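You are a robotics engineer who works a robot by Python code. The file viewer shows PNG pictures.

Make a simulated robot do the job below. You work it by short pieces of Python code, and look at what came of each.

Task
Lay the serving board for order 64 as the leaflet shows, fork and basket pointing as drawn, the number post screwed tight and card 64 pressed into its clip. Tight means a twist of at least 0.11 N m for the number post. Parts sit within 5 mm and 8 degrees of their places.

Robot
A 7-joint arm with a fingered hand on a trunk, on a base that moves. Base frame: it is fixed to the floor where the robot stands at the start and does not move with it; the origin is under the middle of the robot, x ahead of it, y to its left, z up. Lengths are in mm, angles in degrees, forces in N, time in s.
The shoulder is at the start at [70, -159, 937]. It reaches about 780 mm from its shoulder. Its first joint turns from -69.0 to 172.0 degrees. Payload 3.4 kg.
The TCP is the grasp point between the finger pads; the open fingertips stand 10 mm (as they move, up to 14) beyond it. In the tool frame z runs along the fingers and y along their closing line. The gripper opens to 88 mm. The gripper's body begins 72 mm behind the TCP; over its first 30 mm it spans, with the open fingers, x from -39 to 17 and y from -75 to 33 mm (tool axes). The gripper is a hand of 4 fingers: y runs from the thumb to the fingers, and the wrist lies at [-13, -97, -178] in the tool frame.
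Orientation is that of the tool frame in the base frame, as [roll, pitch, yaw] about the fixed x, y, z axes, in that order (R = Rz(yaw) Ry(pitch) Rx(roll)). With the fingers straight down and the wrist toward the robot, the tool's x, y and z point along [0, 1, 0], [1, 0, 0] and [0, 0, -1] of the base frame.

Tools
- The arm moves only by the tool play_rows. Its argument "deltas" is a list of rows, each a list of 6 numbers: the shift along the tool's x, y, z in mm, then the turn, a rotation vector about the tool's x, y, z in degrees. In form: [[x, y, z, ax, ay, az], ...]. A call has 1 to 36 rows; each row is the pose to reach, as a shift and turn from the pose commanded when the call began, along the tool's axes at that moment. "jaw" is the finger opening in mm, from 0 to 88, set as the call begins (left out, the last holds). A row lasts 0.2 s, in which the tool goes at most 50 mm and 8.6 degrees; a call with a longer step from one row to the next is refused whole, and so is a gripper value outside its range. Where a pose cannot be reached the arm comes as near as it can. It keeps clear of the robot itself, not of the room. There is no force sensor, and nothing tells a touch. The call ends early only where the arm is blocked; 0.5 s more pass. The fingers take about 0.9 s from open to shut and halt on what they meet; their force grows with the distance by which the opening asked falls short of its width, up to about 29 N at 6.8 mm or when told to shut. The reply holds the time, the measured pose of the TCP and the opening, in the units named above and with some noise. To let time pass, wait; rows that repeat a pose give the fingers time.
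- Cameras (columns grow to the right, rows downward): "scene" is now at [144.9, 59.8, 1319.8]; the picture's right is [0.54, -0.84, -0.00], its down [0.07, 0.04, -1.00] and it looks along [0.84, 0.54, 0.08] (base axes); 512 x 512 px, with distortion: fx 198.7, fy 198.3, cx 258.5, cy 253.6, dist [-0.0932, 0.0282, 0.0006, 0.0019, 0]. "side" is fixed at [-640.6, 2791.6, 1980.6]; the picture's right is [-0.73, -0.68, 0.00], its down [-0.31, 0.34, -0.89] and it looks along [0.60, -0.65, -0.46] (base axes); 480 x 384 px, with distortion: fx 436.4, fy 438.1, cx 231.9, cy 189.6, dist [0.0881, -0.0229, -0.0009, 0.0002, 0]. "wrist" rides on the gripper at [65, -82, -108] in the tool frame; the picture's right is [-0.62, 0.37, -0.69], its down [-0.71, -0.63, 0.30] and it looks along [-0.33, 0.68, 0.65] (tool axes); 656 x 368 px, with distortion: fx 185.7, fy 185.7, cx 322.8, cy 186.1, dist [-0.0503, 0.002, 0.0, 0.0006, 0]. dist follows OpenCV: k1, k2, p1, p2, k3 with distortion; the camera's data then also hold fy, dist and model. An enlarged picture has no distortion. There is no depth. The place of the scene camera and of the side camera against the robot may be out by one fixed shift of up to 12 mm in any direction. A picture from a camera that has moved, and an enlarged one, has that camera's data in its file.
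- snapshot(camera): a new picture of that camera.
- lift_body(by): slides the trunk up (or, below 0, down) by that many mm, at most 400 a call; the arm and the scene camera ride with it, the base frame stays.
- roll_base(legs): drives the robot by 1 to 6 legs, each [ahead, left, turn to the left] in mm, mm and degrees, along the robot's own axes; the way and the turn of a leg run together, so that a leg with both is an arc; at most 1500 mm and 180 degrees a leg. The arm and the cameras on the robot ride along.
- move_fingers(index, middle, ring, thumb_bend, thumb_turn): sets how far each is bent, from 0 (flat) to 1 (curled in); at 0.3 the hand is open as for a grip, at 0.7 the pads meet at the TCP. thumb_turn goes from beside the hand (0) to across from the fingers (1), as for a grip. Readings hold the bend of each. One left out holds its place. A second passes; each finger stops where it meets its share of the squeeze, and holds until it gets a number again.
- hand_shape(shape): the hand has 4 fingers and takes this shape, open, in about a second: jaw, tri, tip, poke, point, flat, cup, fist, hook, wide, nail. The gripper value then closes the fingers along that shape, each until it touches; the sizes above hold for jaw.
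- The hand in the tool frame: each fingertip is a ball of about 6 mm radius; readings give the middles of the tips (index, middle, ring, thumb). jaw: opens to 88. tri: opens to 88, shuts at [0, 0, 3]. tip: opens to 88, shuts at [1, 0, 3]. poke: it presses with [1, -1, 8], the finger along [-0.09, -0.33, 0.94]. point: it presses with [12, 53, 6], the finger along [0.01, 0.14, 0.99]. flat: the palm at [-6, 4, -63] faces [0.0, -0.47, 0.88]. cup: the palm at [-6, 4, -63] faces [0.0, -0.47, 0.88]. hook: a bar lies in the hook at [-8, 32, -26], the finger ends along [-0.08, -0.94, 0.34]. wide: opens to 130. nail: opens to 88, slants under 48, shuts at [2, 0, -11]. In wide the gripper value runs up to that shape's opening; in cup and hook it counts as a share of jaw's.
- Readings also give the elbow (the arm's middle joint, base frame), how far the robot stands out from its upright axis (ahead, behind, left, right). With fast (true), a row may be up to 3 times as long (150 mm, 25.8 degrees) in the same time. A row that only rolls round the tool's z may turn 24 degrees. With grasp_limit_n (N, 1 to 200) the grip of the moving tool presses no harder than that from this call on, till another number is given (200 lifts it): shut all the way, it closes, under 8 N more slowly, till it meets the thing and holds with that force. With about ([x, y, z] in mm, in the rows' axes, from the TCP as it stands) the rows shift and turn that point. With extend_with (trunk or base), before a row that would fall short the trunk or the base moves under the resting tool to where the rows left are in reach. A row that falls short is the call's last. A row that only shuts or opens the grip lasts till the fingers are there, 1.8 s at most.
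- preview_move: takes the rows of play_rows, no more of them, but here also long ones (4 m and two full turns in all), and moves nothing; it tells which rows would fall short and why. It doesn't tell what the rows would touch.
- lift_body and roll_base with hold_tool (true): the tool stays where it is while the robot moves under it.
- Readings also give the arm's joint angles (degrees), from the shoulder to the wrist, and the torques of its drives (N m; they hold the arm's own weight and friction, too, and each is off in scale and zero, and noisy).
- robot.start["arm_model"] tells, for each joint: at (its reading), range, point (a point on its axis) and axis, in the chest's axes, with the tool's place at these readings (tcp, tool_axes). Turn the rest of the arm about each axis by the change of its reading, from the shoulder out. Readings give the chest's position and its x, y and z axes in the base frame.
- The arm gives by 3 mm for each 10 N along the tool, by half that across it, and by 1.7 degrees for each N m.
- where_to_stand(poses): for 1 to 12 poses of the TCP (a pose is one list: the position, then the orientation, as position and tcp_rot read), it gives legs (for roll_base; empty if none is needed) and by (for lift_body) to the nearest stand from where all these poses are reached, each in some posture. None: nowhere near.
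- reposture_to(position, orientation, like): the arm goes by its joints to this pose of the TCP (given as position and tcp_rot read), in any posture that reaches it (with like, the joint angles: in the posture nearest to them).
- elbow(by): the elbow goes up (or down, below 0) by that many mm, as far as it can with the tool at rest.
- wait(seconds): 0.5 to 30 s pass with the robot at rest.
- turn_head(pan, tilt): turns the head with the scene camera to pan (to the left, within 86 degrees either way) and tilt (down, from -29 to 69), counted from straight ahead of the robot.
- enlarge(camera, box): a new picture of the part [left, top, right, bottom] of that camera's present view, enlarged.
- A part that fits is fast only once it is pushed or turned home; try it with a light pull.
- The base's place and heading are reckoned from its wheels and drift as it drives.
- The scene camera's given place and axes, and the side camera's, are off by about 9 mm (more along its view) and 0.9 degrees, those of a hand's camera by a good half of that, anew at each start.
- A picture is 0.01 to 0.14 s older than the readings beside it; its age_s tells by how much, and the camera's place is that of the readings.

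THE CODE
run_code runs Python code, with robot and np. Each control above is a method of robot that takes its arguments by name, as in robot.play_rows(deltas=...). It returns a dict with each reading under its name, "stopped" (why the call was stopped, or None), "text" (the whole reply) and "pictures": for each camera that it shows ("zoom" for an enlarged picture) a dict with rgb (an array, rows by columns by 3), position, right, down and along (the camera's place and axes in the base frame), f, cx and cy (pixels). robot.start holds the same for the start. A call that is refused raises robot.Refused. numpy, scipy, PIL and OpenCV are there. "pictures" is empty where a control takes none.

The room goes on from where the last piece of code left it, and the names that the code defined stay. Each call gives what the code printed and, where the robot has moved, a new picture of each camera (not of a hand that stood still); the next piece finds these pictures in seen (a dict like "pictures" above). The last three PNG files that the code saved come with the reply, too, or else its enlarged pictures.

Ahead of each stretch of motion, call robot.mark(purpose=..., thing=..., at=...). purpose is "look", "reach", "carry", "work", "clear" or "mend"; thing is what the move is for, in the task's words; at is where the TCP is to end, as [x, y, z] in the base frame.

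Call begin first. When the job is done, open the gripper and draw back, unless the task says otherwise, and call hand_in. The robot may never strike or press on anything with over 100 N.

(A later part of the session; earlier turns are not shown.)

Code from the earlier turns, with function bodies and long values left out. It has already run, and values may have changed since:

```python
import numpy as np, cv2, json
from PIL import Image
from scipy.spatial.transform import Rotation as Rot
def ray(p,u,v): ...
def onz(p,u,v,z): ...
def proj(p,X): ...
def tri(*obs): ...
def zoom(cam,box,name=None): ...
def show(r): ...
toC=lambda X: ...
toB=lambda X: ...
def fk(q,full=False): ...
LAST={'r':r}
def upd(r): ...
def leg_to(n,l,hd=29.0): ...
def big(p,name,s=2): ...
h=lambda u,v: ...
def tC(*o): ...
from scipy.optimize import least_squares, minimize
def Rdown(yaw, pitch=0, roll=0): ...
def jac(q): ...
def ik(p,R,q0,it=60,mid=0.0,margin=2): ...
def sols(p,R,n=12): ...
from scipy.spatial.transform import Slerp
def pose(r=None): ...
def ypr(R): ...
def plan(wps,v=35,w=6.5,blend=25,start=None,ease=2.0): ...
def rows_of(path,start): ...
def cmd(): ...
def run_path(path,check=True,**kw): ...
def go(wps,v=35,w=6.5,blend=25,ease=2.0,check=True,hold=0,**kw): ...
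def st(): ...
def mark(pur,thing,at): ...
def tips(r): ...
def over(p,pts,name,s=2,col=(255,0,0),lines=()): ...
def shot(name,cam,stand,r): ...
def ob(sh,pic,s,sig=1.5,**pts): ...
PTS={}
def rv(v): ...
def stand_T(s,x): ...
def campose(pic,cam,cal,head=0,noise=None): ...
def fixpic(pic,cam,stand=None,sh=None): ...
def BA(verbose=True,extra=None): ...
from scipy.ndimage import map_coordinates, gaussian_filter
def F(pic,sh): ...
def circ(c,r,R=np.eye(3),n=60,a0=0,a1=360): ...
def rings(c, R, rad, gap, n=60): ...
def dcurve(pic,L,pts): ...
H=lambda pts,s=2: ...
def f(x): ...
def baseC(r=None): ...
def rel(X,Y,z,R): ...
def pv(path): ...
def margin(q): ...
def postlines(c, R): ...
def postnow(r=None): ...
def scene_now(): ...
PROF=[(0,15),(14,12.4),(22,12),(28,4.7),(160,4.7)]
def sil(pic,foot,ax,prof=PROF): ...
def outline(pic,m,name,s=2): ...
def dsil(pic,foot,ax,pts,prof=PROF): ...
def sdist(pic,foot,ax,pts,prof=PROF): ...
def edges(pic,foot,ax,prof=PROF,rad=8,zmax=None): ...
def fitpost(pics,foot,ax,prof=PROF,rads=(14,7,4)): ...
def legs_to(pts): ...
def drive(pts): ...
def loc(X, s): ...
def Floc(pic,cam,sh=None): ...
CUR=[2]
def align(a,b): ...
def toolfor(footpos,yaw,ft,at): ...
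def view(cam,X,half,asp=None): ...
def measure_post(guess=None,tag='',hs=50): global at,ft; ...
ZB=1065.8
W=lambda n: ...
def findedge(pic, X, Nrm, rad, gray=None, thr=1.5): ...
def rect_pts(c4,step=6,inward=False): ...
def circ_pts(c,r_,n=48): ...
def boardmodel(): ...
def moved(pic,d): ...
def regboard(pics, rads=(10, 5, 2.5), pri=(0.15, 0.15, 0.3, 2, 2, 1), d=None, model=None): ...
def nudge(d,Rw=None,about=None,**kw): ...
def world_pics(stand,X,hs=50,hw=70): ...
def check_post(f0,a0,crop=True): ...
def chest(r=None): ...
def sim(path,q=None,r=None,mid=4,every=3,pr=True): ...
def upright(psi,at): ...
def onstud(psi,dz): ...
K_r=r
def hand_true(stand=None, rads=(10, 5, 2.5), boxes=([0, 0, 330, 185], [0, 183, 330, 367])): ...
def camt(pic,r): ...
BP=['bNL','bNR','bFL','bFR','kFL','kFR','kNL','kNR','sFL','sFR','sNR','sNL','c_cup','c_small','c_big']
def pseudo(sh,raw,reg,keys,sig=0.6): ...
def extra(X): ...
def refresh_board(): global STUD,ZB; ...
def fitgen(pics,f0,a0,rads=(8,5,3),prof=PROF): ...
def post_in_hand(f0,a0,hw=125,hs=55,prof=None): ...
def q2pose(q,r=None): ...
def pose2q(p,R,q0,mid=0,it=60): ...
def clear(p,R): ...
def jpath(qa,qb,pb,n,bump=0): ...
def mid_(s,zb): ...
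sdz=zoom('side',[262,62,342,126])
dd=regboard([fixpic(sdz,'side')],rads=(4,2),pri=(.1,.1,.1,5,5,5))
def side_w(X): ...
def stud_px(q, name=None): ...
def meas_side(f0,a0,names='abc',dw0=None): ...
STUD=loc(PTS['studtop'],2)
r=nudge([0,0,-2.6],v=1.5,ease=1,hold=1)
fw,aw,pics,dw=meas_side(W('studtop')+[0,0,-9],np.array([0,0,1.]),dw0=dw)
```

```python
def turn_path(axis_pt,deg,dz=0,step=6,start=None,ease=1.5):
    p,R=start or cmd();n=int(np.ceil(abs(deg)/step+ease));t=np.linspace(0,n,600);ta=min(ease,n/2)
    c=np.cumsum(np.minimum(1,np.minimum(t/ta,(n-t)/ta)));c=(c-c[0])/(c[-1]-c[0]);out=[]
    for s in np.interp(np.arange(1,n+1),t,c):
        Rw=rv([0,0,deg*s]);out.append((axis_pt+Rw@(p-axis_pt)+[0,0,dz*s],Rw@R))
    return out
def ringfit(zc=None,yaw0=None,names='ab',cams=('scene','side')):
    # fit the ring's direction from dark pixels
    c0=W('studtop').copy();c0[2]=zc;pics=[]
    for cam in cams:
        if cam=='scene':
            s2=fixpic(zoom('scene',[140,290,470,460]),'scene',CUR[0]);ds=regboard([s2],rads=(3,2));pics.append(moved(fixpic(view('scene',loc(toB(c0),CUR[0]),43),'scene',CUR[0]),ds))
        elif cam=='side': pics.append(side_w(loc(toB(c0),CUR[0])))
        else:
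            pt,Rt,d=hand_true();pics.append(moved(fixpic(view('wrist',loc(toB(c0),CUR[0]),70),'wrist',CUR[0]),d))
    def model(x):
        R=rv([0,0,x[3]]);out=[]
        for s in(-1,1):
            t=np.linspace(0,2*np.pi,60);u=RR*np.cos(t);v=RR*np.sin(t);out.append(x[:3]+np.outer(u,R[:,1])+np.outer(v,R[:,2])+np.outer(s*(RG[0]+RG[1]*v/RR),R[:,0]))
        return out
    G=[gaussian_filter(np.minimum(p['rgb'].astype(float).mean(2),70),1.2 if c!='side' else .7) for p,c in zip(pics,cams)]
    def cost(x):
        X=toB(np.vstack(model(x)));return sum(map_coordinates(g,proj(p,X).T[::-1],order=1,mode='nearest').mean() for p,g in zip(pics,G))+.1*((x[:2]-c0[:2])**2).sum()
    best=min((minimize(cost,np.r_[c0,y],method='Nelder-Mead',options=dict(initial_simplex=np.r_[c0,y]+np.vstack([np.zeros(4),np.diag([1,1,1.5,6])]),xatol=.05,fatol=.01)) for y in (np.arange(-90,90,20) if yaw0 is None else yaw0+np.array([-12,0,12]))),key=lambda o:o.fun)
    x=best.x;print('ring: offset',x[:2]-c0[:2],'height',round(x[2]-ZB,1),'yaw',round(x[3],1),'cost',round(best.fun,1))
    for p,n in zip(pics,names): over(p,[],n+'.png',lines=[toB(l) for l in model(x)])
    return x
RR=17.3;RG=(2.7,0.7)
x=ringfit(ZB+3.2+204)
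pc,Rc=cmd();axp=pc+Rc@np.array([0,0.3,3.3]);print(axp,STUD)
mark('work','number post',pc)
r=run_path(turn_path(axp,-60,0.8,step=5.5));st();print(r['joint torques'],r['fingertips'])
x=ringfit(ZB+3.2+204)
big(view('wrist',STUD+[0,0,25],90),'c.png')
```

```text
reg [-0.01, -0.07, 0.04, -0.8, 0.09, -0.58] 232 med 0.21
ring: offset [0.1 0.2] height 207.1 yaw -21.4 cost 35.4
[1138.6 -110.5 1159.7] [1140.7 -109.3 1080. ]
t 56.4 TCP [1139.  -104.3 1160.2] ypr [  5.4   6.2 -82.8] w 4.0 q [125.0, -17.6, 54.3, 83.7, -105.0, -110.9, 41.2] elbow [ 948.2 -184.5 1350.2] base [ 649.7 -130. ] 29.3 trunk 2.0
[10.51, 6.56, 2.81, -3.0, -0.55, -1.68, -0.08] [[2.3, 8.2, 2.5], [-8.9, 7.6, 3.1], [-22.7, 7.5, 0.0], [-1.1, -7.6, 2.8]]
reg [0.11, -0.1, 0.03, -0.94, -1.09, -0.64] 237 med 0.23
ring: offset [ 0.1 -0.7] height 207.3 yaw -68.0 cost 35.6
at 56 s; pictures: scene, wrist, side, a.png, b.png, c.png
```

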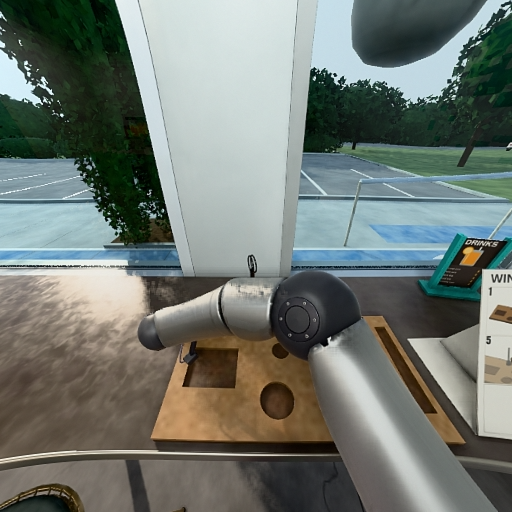

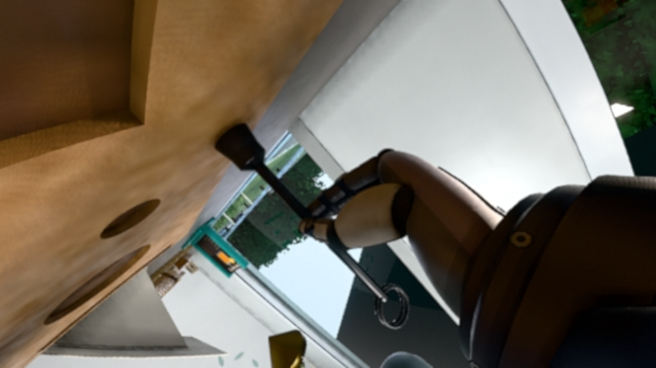

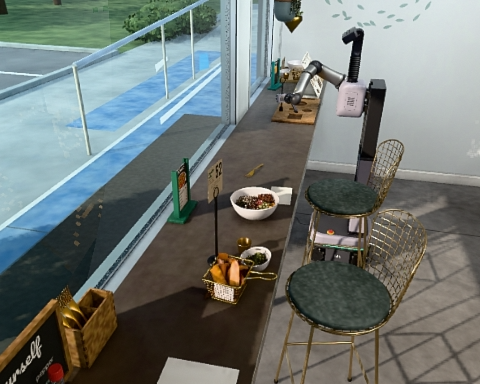

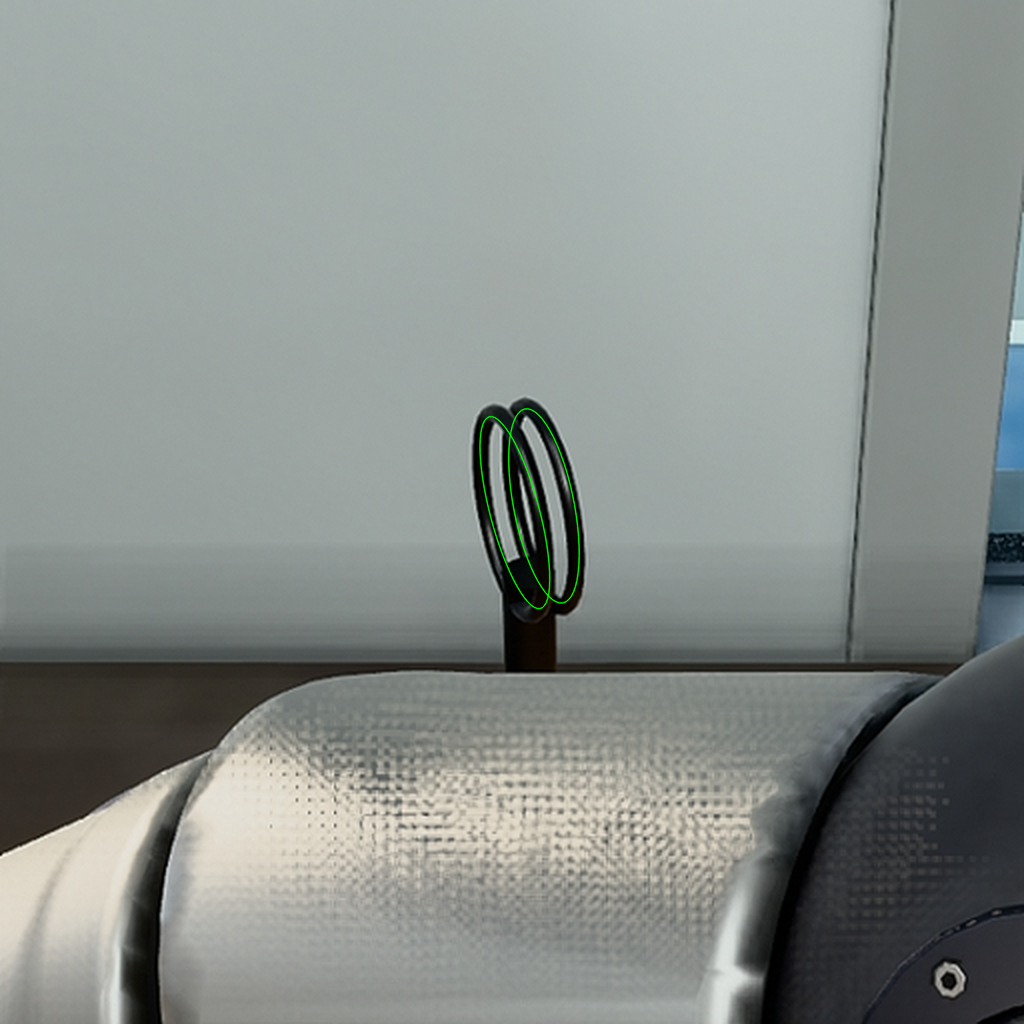

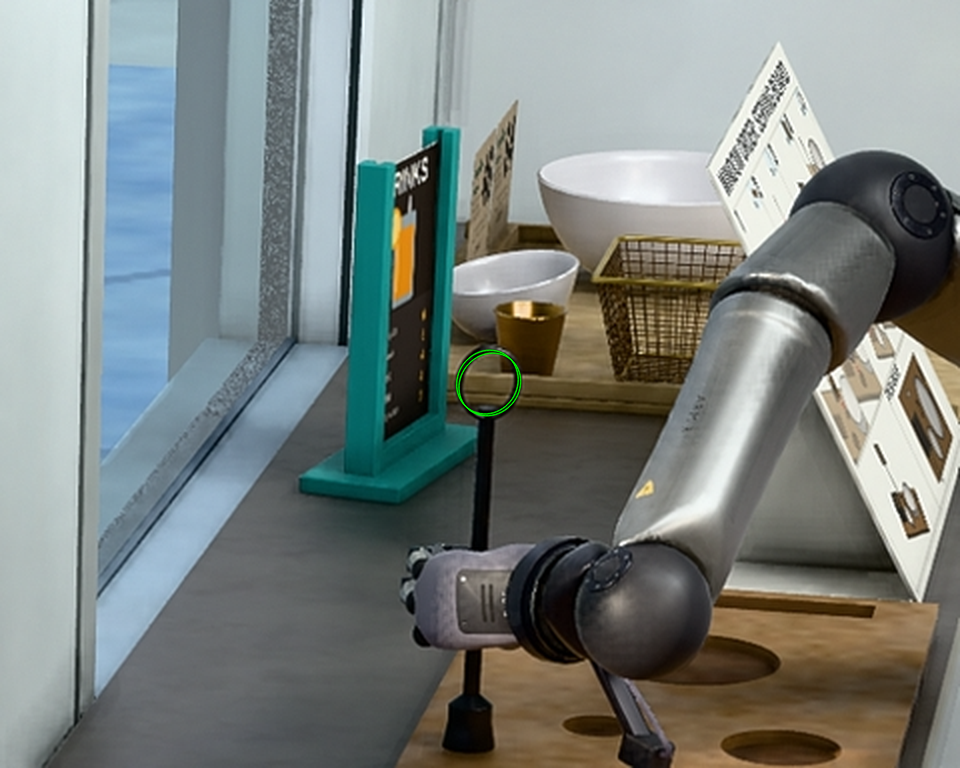

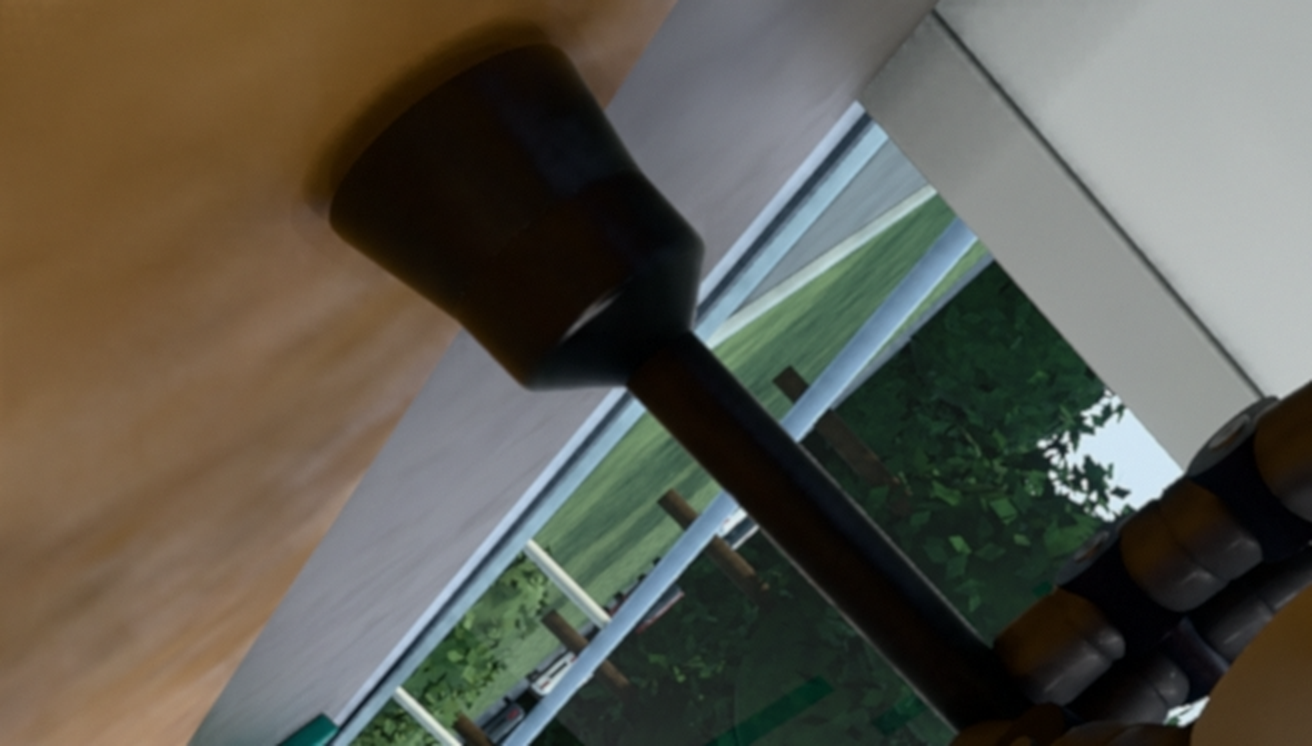

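```python
RR=18.0
def handpts(w):
    y=w/2+6;P=[]
    for x in (5,-9,-23):
        for yy,zz in((y,3),(y+4,-12),(y+10,-30),(35,-55),(25,-70)): P.append([x,yy,zz,8])
    for yy,zz,rr in((-y,3,8),(-y-3,-14,9),(-y-6,-35,10),(-38,-55,15),(-40,-75,15)): P.append([0,yy,zz,rr])
    P+=[[-9,5,-78,20],[-9,-25,-92,24],[-13,-60,-128,40],[-13,-97,-178,45],[61,-84,-112,24],[30,-75,-125,12]]
    return np.array(P,float)
def post_clear(path,w,top=230,skip=0):
    P=handpts(w);out=[]
    for p,R in path:
        X=p+P[:,:3]@R.T;z=np.clip(X[:,2],ZB,ZB+190);d1=np.linalg.norm(X-np.c_[np.tile(STUD[:2],(len(X),1)),z],axis=1)-5
        d2=np.linalg.norm(X-np.r_[STUD[:2],ZB+207],axis=1)-20
        out.append(round(float((np.minimum(d1,d2)-P[:,3]).min())))
    return out
AXC=STUD.copy()
def topgrip(yaw,z,xo=-6):
    R=Rdown(yaw);return np.r_[AXC[:2],z]-R@np.array([xo,0.3,0]),R
p0,R0c=cmd();ZC=ZB+207.2
sl=Slerp([0,1],Rot.from_matrix([R0c,Rdown(45)]))
wps=[(p0-R0c[:,2]*32+[0,0,5],R0c),(p0+[-15,45,90],sl(.35).as_matrix()),(p0+[-15,35,165],sl(.75).as_matrix()),(topgrip(70,ZC+62)[0],Rdown(70)),topgrip(108,ZC+42),topgrip(112,ZC+11)]
path=plan(wps,v=30,w=7.5,blend=25,start=cmd());path=[cmd()]*2+path
print(len(path),post_clear(path,44));_=sim(path,every=4);print(pv(path))
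```

```text
26 [12, 12, 13, 22, 27, 28, 29, 21, 17, 16, 19, 25, 34, 37, 35, 34, 35, 36, 36, 33, 29, 26, 23, 15, 4, 1]
0 [ 126.  -18.   53.   85. -103. -110.   43.] 0.0 el [ 943. -178. 1357.] wr [1029.   58. 1205.]
4 [ 129.  -19.   59.   80. -100. -108.   38.] 0.0 el [ 933. -172. 1367.] wr [1021.   83. 1251.]
8 [139.  -2.  73.  84. -89. -96.  33.] 0.0 el [ 915. -250. 1420.] wr [1009.   28. 1401.]
12 [137.  14.  84.  82. -77. -86.  23.] 0.0 el [ 916. -328. 1419.] wr [1031.  -70. 1501.]
16 [128.  26.  93.  77. -63. -81.  -3.] 0.0 el [ 934. -381. 1380.] wr [1084. -169. 1518.]
20 [120.  24.  99.  64. -49. -90. -33.] 0.0 el [ 955. -373. 1354.] wr [1143. -207. 1507.]
24 [116.  19.  97.  57. -42. -99. -58.] 0.0 el [ 970. -351. 1338.] wr [1182. -198. 1472.]
25 [116.  20.  96.  58. -41. -98. -59.] 0.0 el [ 970. -353. 1337.] wr [1183. -197. 1465.]
every row is in reach
at 56 s; pictures: scene, wrist, side
```

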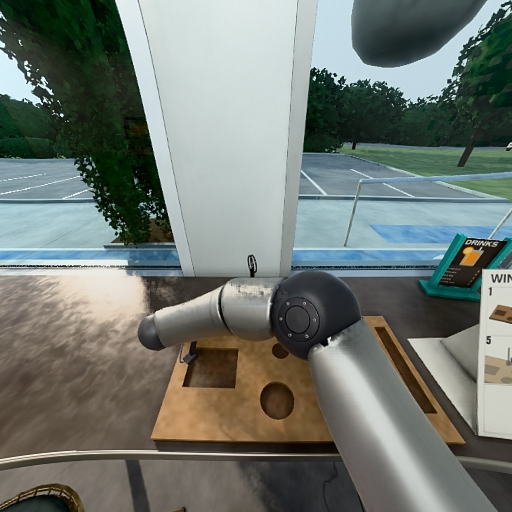

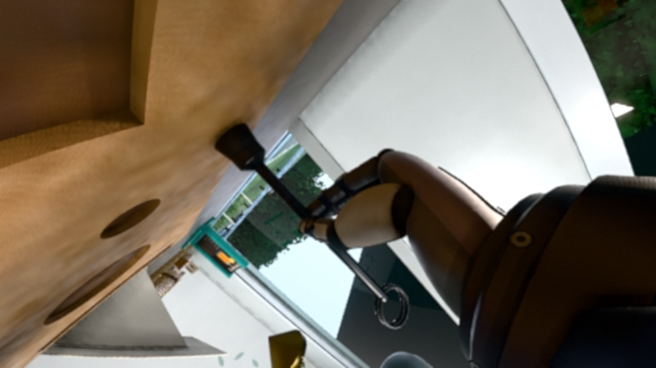

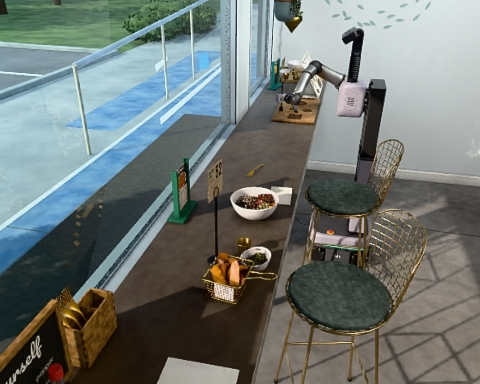

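```python
mark('reach','number post',path[-1][0])
r=run_path(path,jaw=52);st();print(r['fingertips'],r['joint torques'])
def ring_in_hand(yaw0,zc=None):
    x=ringfit(zc or ZC,yaw0,cams=('scene','wrist'))
    pt,Rt,d=hand_true();print('ring centre in tool',Rt.T@(x[:3]-pt),'hand yaw',ypr(Rt),'true-cmd',loc(toB(pt),2)-cmd()[0]);return x
x=ring_in_hand(112)
```

```text
t 63.4 TCP [1136.5 -112.7 1286.9] ypr [112.2   0.    0.2] w 51.1 q [111.3, 17.6, 105.2, 55.6, -49.1, -101.9, -56.8] elbow [ 979.4 -345.9 1320.7] base [ 649.7 -130. ] 29.3 trunk 2.0
[[4.3, 32.0, 4.0], [-8.7, 31.2, 3.1], [-23.4, 33.2, 0.6], [-0.1, -33.1, 1.4]] [11.89, -0.71, 6.68, -0.83, 0.33, 0.15, 0.03]
reg [-0.01, 0.02, -0.01, -0.11, -0.16, -0.09] 249 med 0.02
reg [0.22, -0.48, -0.02, -1.98, -1.27, -0.88] 197 med 0.24
ring: offset [-1.4 -0.5] height 207.4 yaw 112.0 cost 33.2
reg [0.22, -0.48, -0.01, -1.94, -1.23, -0.89] 197 med 0.26
ring centre in tool [-4.9 -0.9 10. ] hand yaw [112.    0.1  -0.2] true-cmd [-0.9  1.1 -0.8]
at 63 s; pictures: scene, wrist, side, a.png, b.png
```

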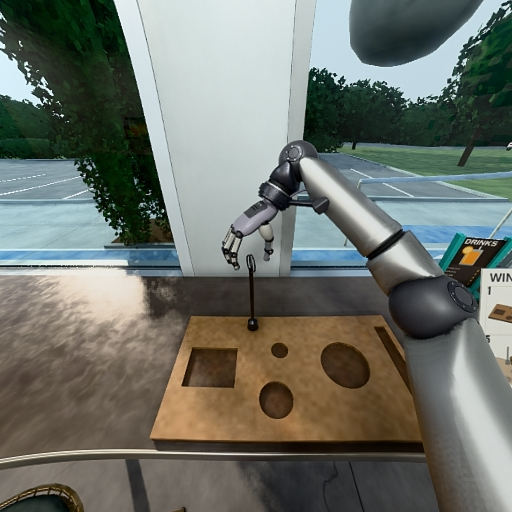

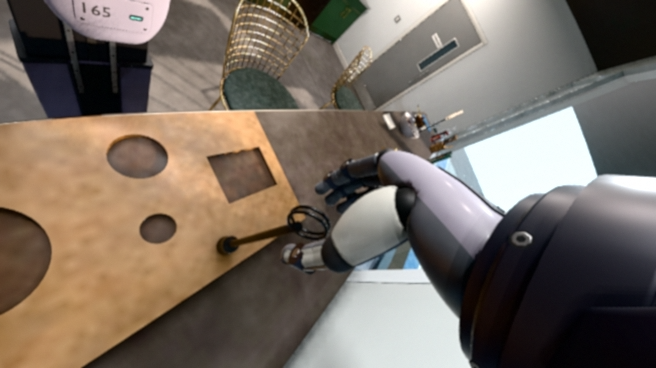

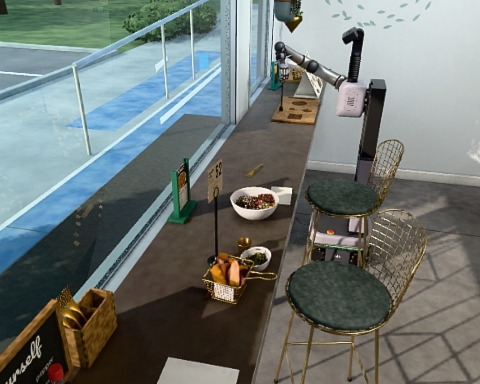

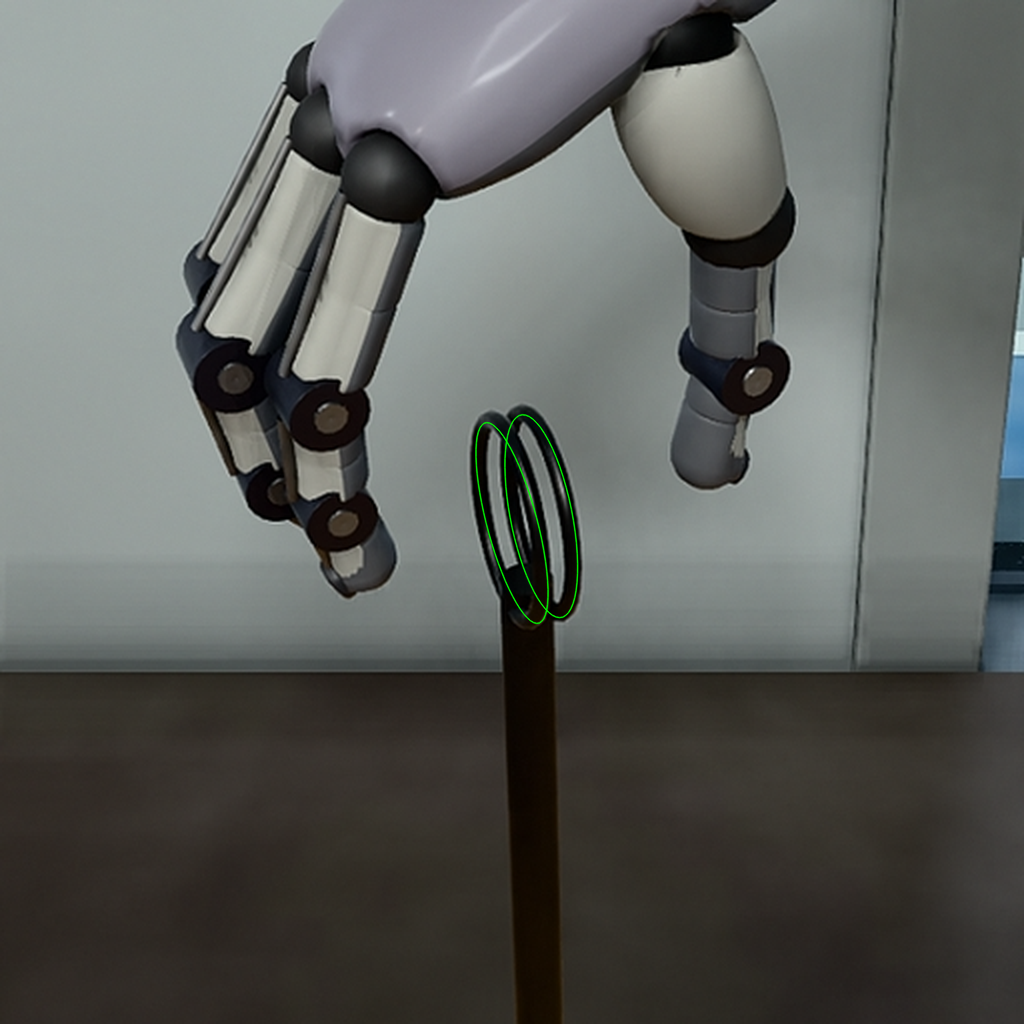

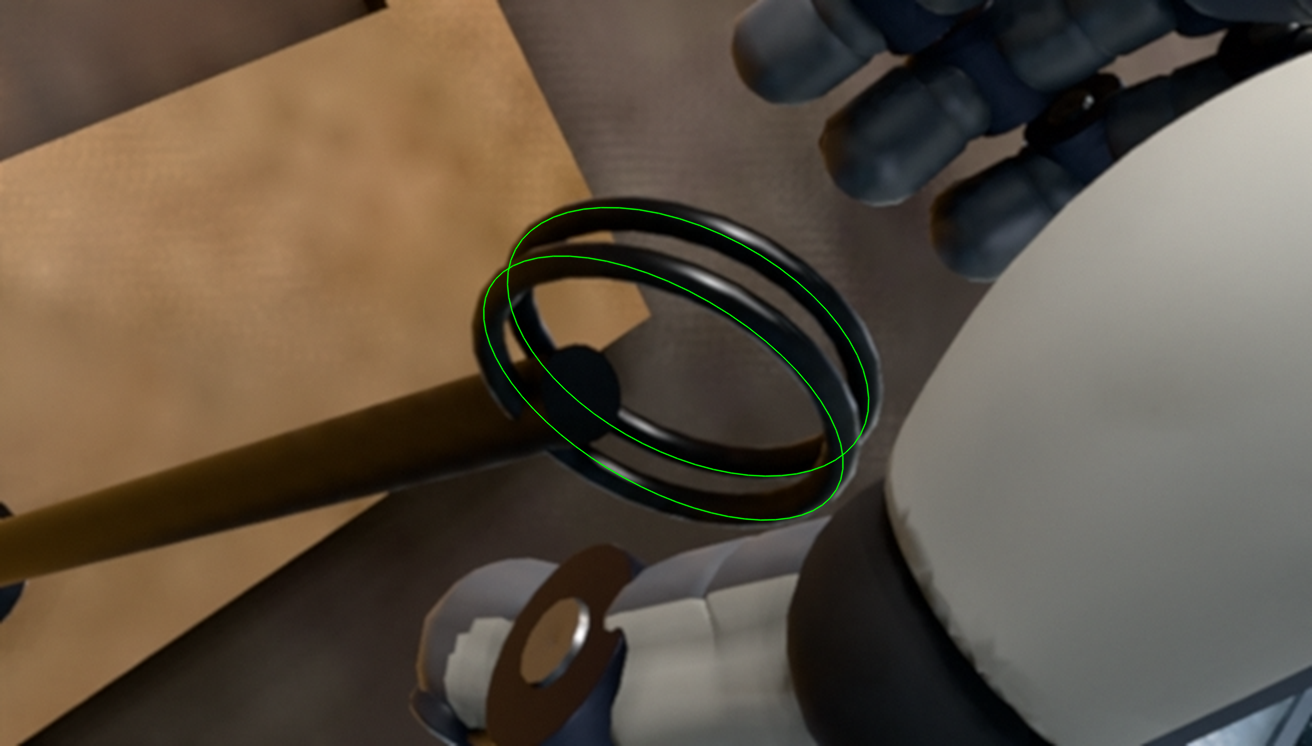

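```python
RG=(2.8,0.0)
mark('work','number post',cmd()[0])
r=upd(robot.play_rows(deltas=[[0,0,0,0,0,0]],jaw=0,grasp_limit_n=14));st();print(r['fingertips'],r['bend'],r['joint torques'])
x=ring_in_hand(112)
```

```text
t 66.7 TCP [1137.2 -110.6 1285.3] ypr [112.1  -0.    0.3] w 0.0 q [111.2, 17.6, 105.2, 55.7, -49.1, -101.8, -56.7] elbow [ 979.4 -345.9 1320.7] base [ 649.7 -130. ] 29.3 trunk 2.0
[[4.0, 3.4, 4.6], [-9.8, 0.5, 1.7], [-22.5, -1.0, -1.1], [0.6, -5.3, 2.3]] [0.7, 0.72, 0.72, 0.71, 1.0] [14.13, 0.26, 8.55, -0.61, 0.79, 0.29, 0.14]
reg [-0.05, 0.02, 0.01, -0.13, 0.22, -0.06] 250 med 0.02
reg [0.22, -0.33, -0.02, -0.38, -0.63, -0.26] 195 med 0.2
ring: offset [-0.3 -0.5] height 208.4 yaw 113.5 cost 47.6
reg [0.22, -0.33, -0.02, -0.38, -0.61, -0.26] 195 med 0.2
ring centre in tool [-4.6 -1.3  8. ] hand yaw [112.    0.1  -0.1] true-cmd [ 0.4  1.6 -1.8]
at 67 s; pictures: scene, wrist, side, a.png, b.png
```

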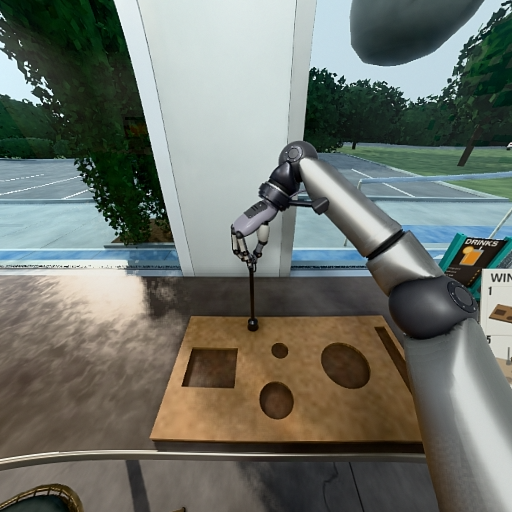

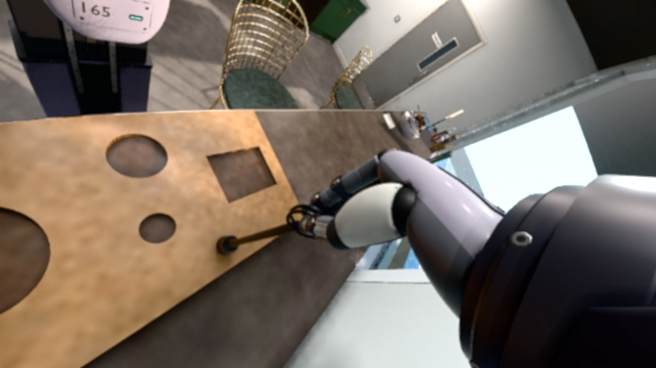

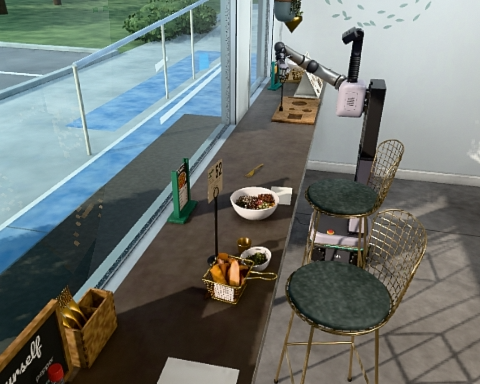

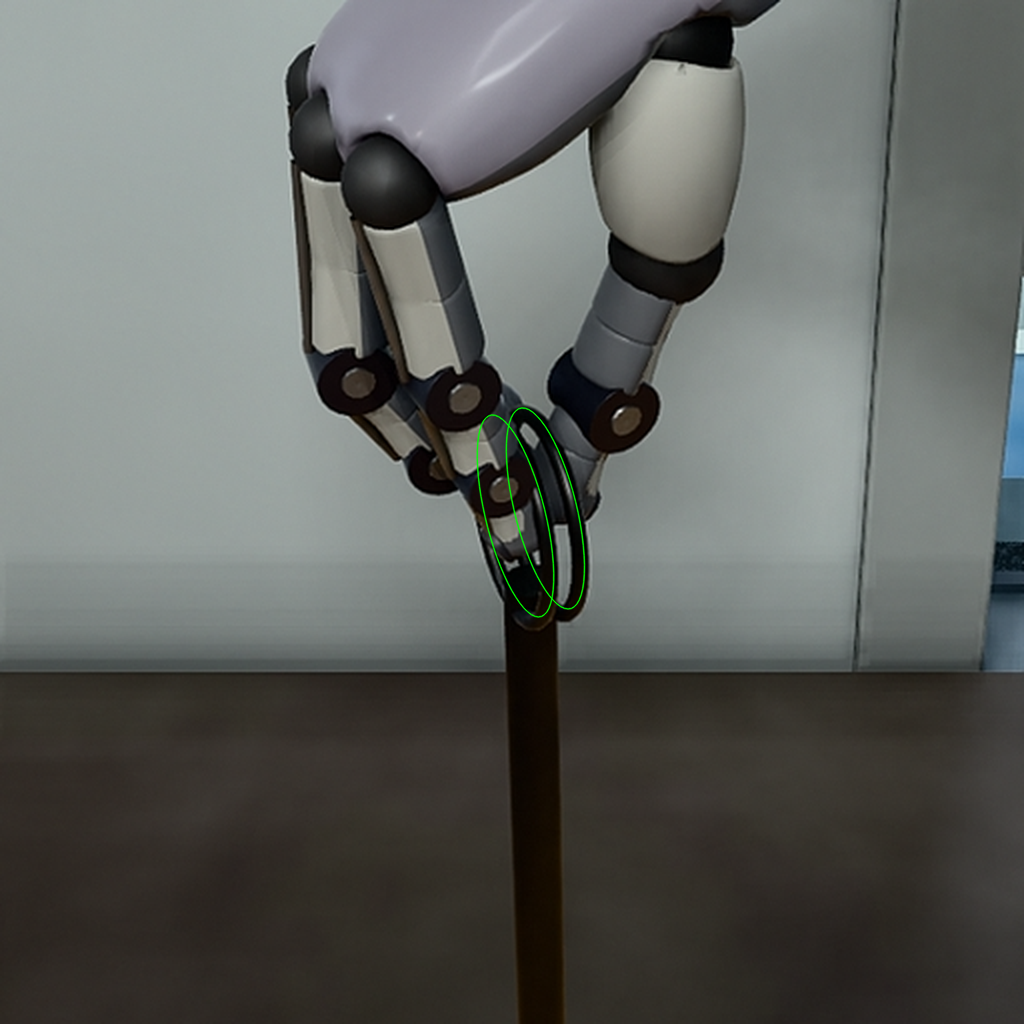

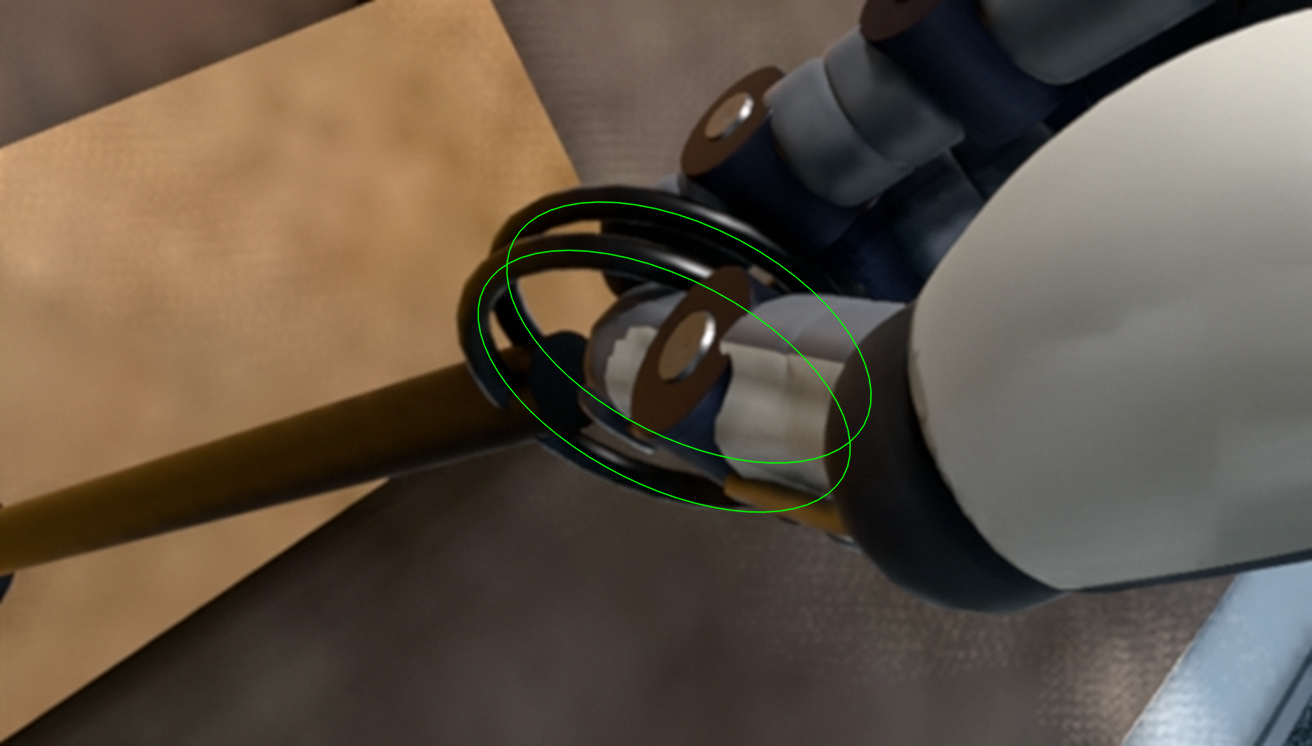

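```python
r=run_path(turn_path(np.r_[AXC[:2],0],-180,-1.0,step=8.3));st();print(r['fingertips'],r['joint torques'])
x=ring_in_hand(-68)
big(view('side',STUD+[0,0,100],40),'c.png')
```

```text
t 71.8 TCP [1144.2 -104.7 1284. ] ypr [-67.6  -0.1  -0.5] w 0.0 q [144.1, -6.7, 53.9, 60.5, -58.8, -107.6, 111.0] elbow [ 898.7 -231.  1427.8] base [ 649.7 -130. ] 29.3 trunk 2.0
[[6.2, 2.1, 2.7], [-9.8, 0.5, 1.7], [-21.9, -1.8, -1.1], [0.6, -5.3, 2.3]] [11.26, 6.51, 2.55, -4.73, -1.26, 0.05, 0.22]
reg [-0.12, 0.05, -0.19, -0.14, -2.89, 0.3] 218 med 0.11
reg [0.15, -0.36, -0.05, -1.16, -6.23, 0.46] 170 med 0.21
ring: offset [-3.4 -0.8] height 209.9 yaw -59.4 cost 48.8
reg [0.16, -0.35, -0.05, -1.09, -6.28, 0.48] 170 med 0.21
ring centre in tool [-4.5  0.1  5.2] hand yaw [-67.9  -0.2  -0.2] true-cmd [-4.8 -1.4 -2.1]
at 72 s; pictures: scene, wrist, side, a.png, b.png, c.png
```

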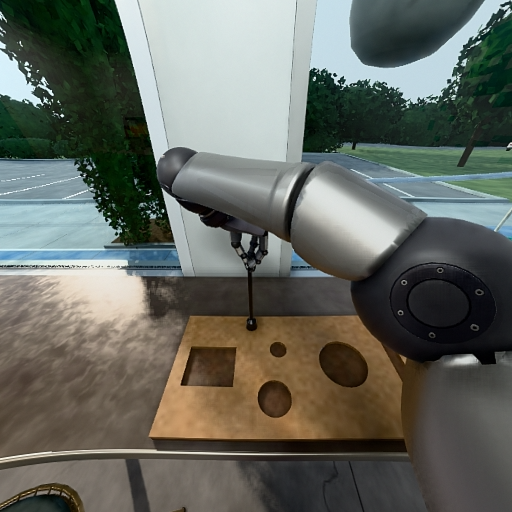

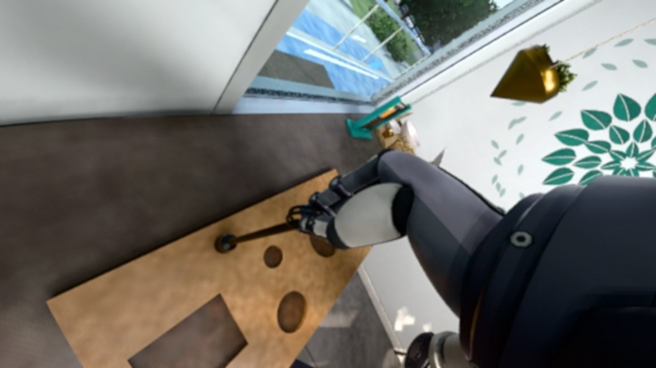

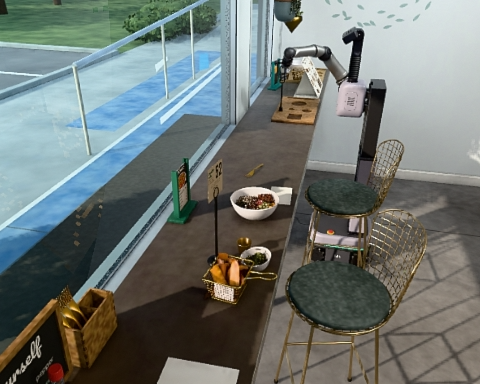

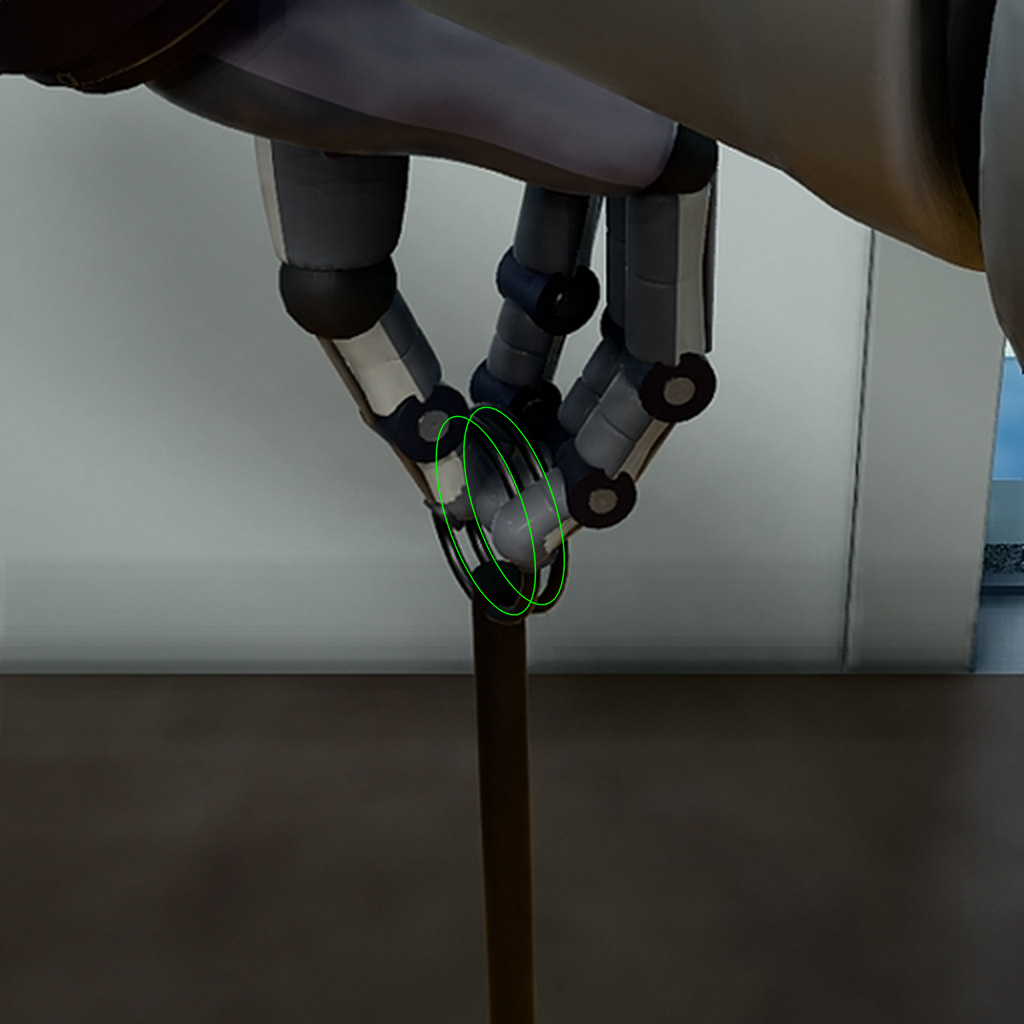

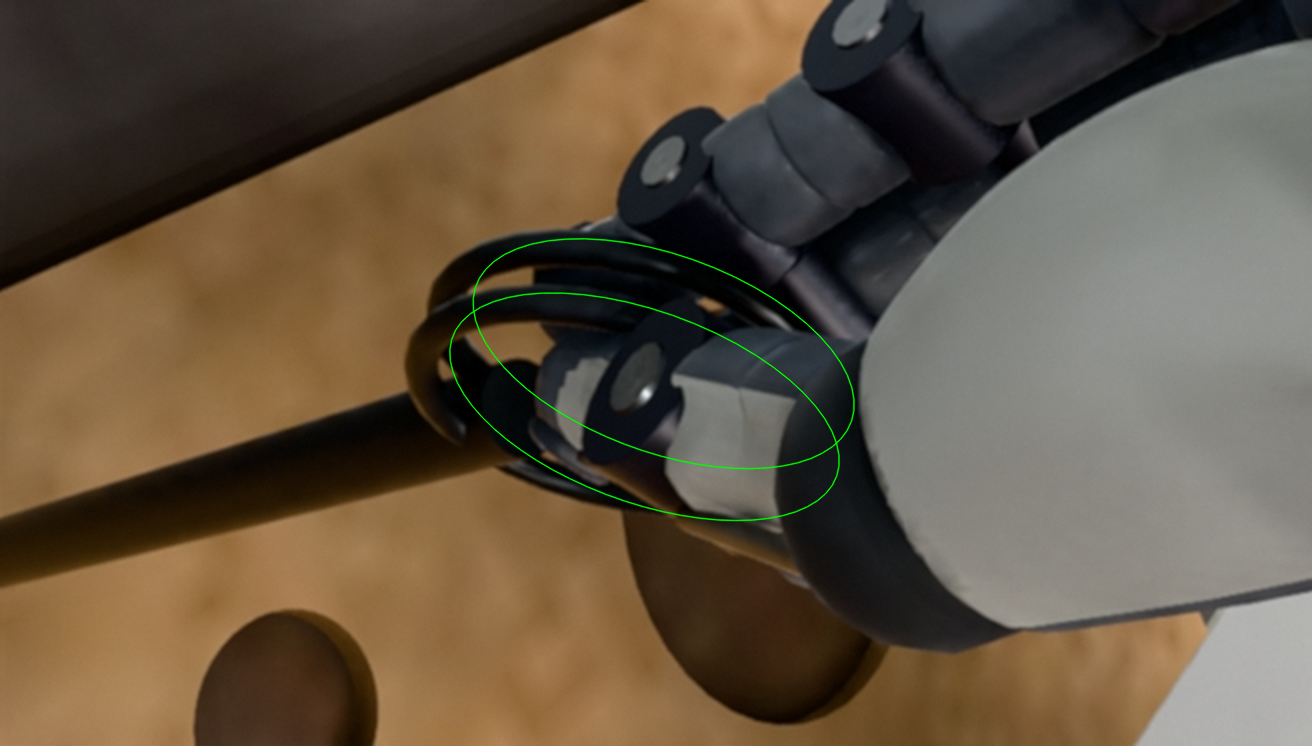

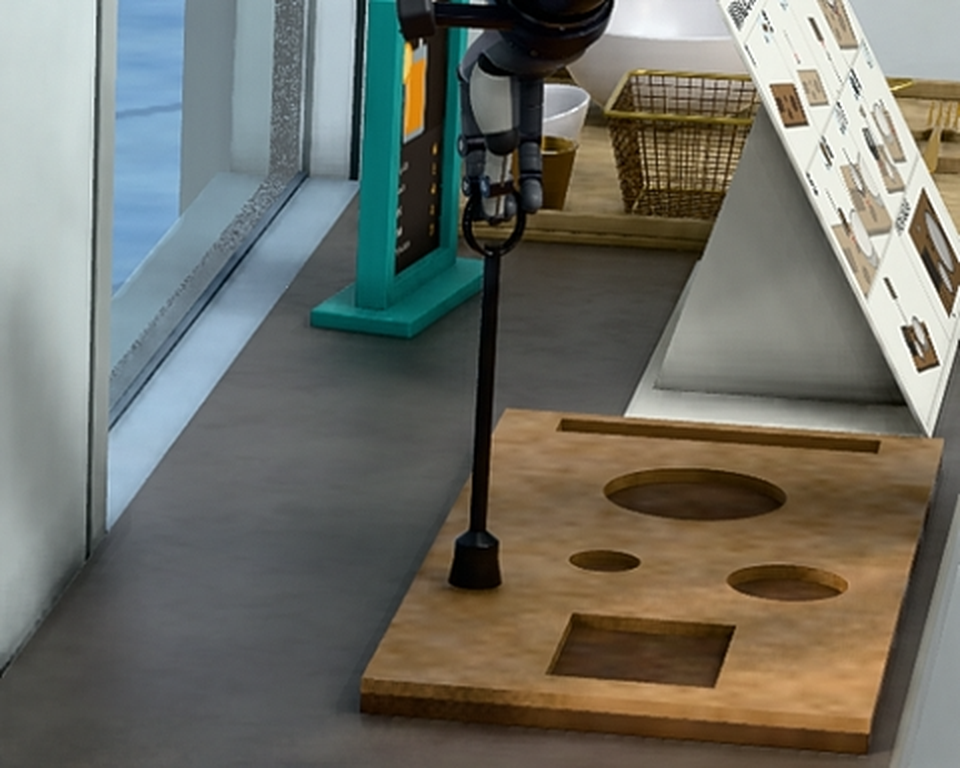

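```python
sd2=zoom('side',[262,62,342,126])
def board_motion(pics,rads=(8,4,2),x0=None):
    X,N=boardmodel();c=X.mean(0);x=np.zeros(4) if x0 is None else x0
    T=lambda y,X:(X-c)@rv([0,0,y[2]]).T+c+[y[0],y[1],y[3]]
    for rad in rads:
        D=[]
        for q in pics:
            Xm=T(x,X);vis=np.einsum('ij,ij->i',N,toC(q['position'])-Xm)<0
            e,n,ok=findedge(q,toB(Xm),toB(N),rad);ok&=vis
            if ok.sum(): D.append((q,X[ok],e[ok],n[ok]))
        res=least_squares(lambda y:np.r_[np.concatenate([((proj(q,toB(T(y,a)))-e)*n).sum(1) for q,a,e,n in D]),y[3]*10],x,loss='cauchy',f_scale=max(.5,rad/4));x=res.x
    print('board moved',x.round(2).tolist(),'med',np.median(abs(res.fun)).round(2),len(res.fun));return x,T
xm,T=board_motion([moved(fixpic(sdz,'side'),dd)],rads=(3,2))
xm,T=board_motion([moved(fixpic(sd2,'side'),dd)])
s2=fixpic(zoom('scene',[140,290,470,460]),'scene',2);xm,T=board_motion([s2]);print('stud moved',T(xm,W('studtop')[None])[0]-W('studtop'))
a=sdz['rgb'].mean(2);b=sd2['rgb'].mean(2);Image.fromarray(np.uint8(np.stack([a,b,b],-1))).resize((960,768),Image.LANCZOS).save('a.png')
print(LAST['r']['robot x, y, heading'],LAST['r']['chest position'],K_r['chest position'])
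```

```text
board moved [0.01, -0.01, 0.0, 0.0] med 0.23 228
board moved [2.16, 3.91, 0.18, 0.0] med 0.05 228
board moved [2.64, 3.95, 0.17, 0.01] med 0.04 212
stud moved [2.3 4.3 0. ]
[631.3, 201.3, 29.3] [633.5, 203.1, 1215.5] [634.9, 201.4, 1216.6]
at 72 s; pictures: a.png
```

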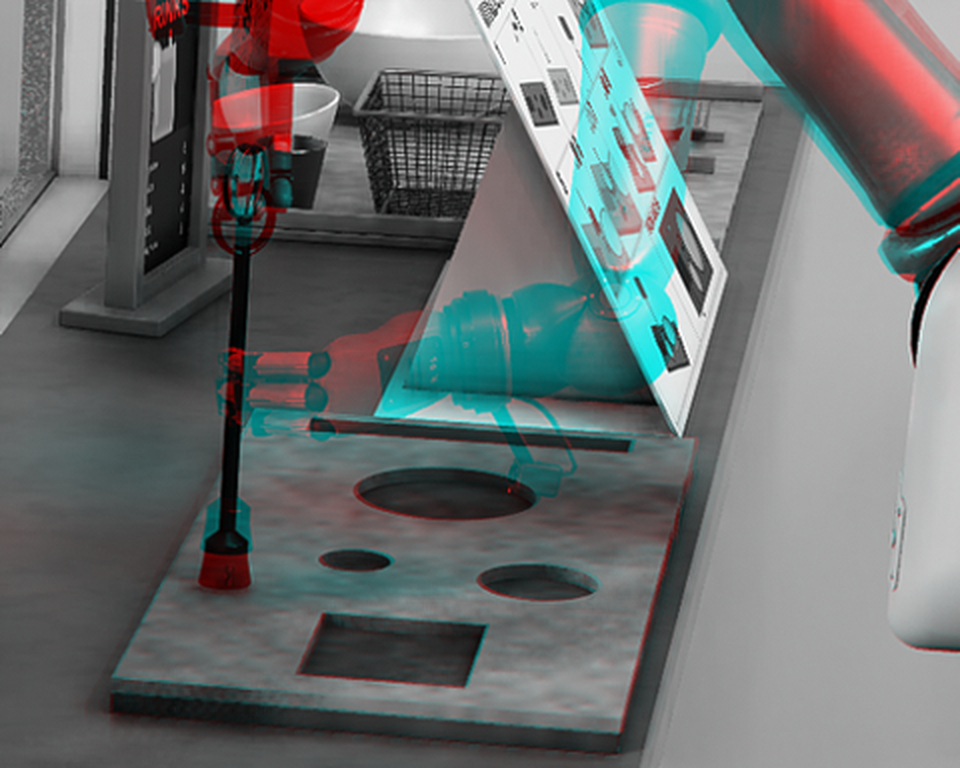

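```python
BOARD0={k:PTS[k].copy() for k in BP+['studtop']}
def apply_board(x,T):
    for k in BP+['studtop']: PTS[k]=toB(T(np.r_[x[:3],0],W(k)[None])[0])
    refresh_board()
apply_board(np.array([2.45,3.93,0.175,0]),T);print(STUD)
r=upd(robot.play_rows(deltas=[[0,0,0,0,0,0]],jaw=52));st();print(r['joint torques'])
def stemfit(cams=('wrist','scene','side')):
    pt,Rt,d=hand_true();s2=fixpic(zoom('scene',[140,290,470,460]),'scene',CUR[0]);ds=regboard([s2],rads=(3,2))
    pics=[moved(fixpic(view('wrist',STUD+[0,0,50],60),'wrist',CUR[0]),d),moved(fixpic(view('scene',STUD+[0,0,20],43),'scene',CUR[0]),ds),side_w(STUD+[0,0,40])]
    f,a=fitpost(pics,W('studtop')-[0,0,9],np.array([0,0,1.]),prof=PROF[:-1]+[(120,4.7)],rads=(6,4));print('gap',round(f[2]-ZB,2),'off',f[:2]-W('studtop')[:2],'tilt',np.degrees(a[:2]))
    print('axis in tool at ring',Rt.T@(f+a*204-pt));return f,a,pics
f,a,pics=stemfit()
x=ring_in_hand(-60)
outline(pics[2],sil(pics[2],f,a),'c.png')
```

```text
[1142.8 -105.1 1080. ]
t 73.9 TCP [1145.8 -104.6 1285.5] ypr [-67.9  -0.2  -0.4] w 51.8 q [144.0, -6.9, 53.8, 59.7, -59.0, -108.0, 110.6] elbow [ 897.9 -234.1 1430.8] base [ 649.7 -130. ] 29.3 trunk 2.0
[8.73, 5.42, 2.59, -3.35, -0.43, -0.03, 0.04]
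reg [0.18, -0.27, -0.12, -1.19, -1.0, 1.13] 167 med 0.23
reg [-0.05, 0.03, 0.01, 0.25, 0.18, 0.03] 216 med 0.02
fit [1143.2 -117.1 1071.4   -0.6   -0.5] [107, 104, 47] med 0.23
gap 2.46 off [-0.8 -0. ] tilt [-0.4 -0.3]
axis in tool at ring [-4.1 -1.4 10.9]
reg [-0.06, 0.03, 0.01, 0.17, 0.26, 0.04] 214 med 0.04
reg [0.18, -0.32, -0.12, -1.45, -0.96, 1.16] 166 med 0.24
ring: offset [-1.8 -0.3] height 208.1 yaw -56.8 cost 36.2
reg [0.19, -0.26, -0.12, -1.14, -1.03, 1.13] 169 med 0.23
ring centre in tool [-3.6 -1.9  9.2] hand yaw [-67.9  -0.2  -0.1] true-cmd [-1.1  1.   0.1]
at 74 s; pictures: scene, wrist, side, a.png, b.png, c.png
```

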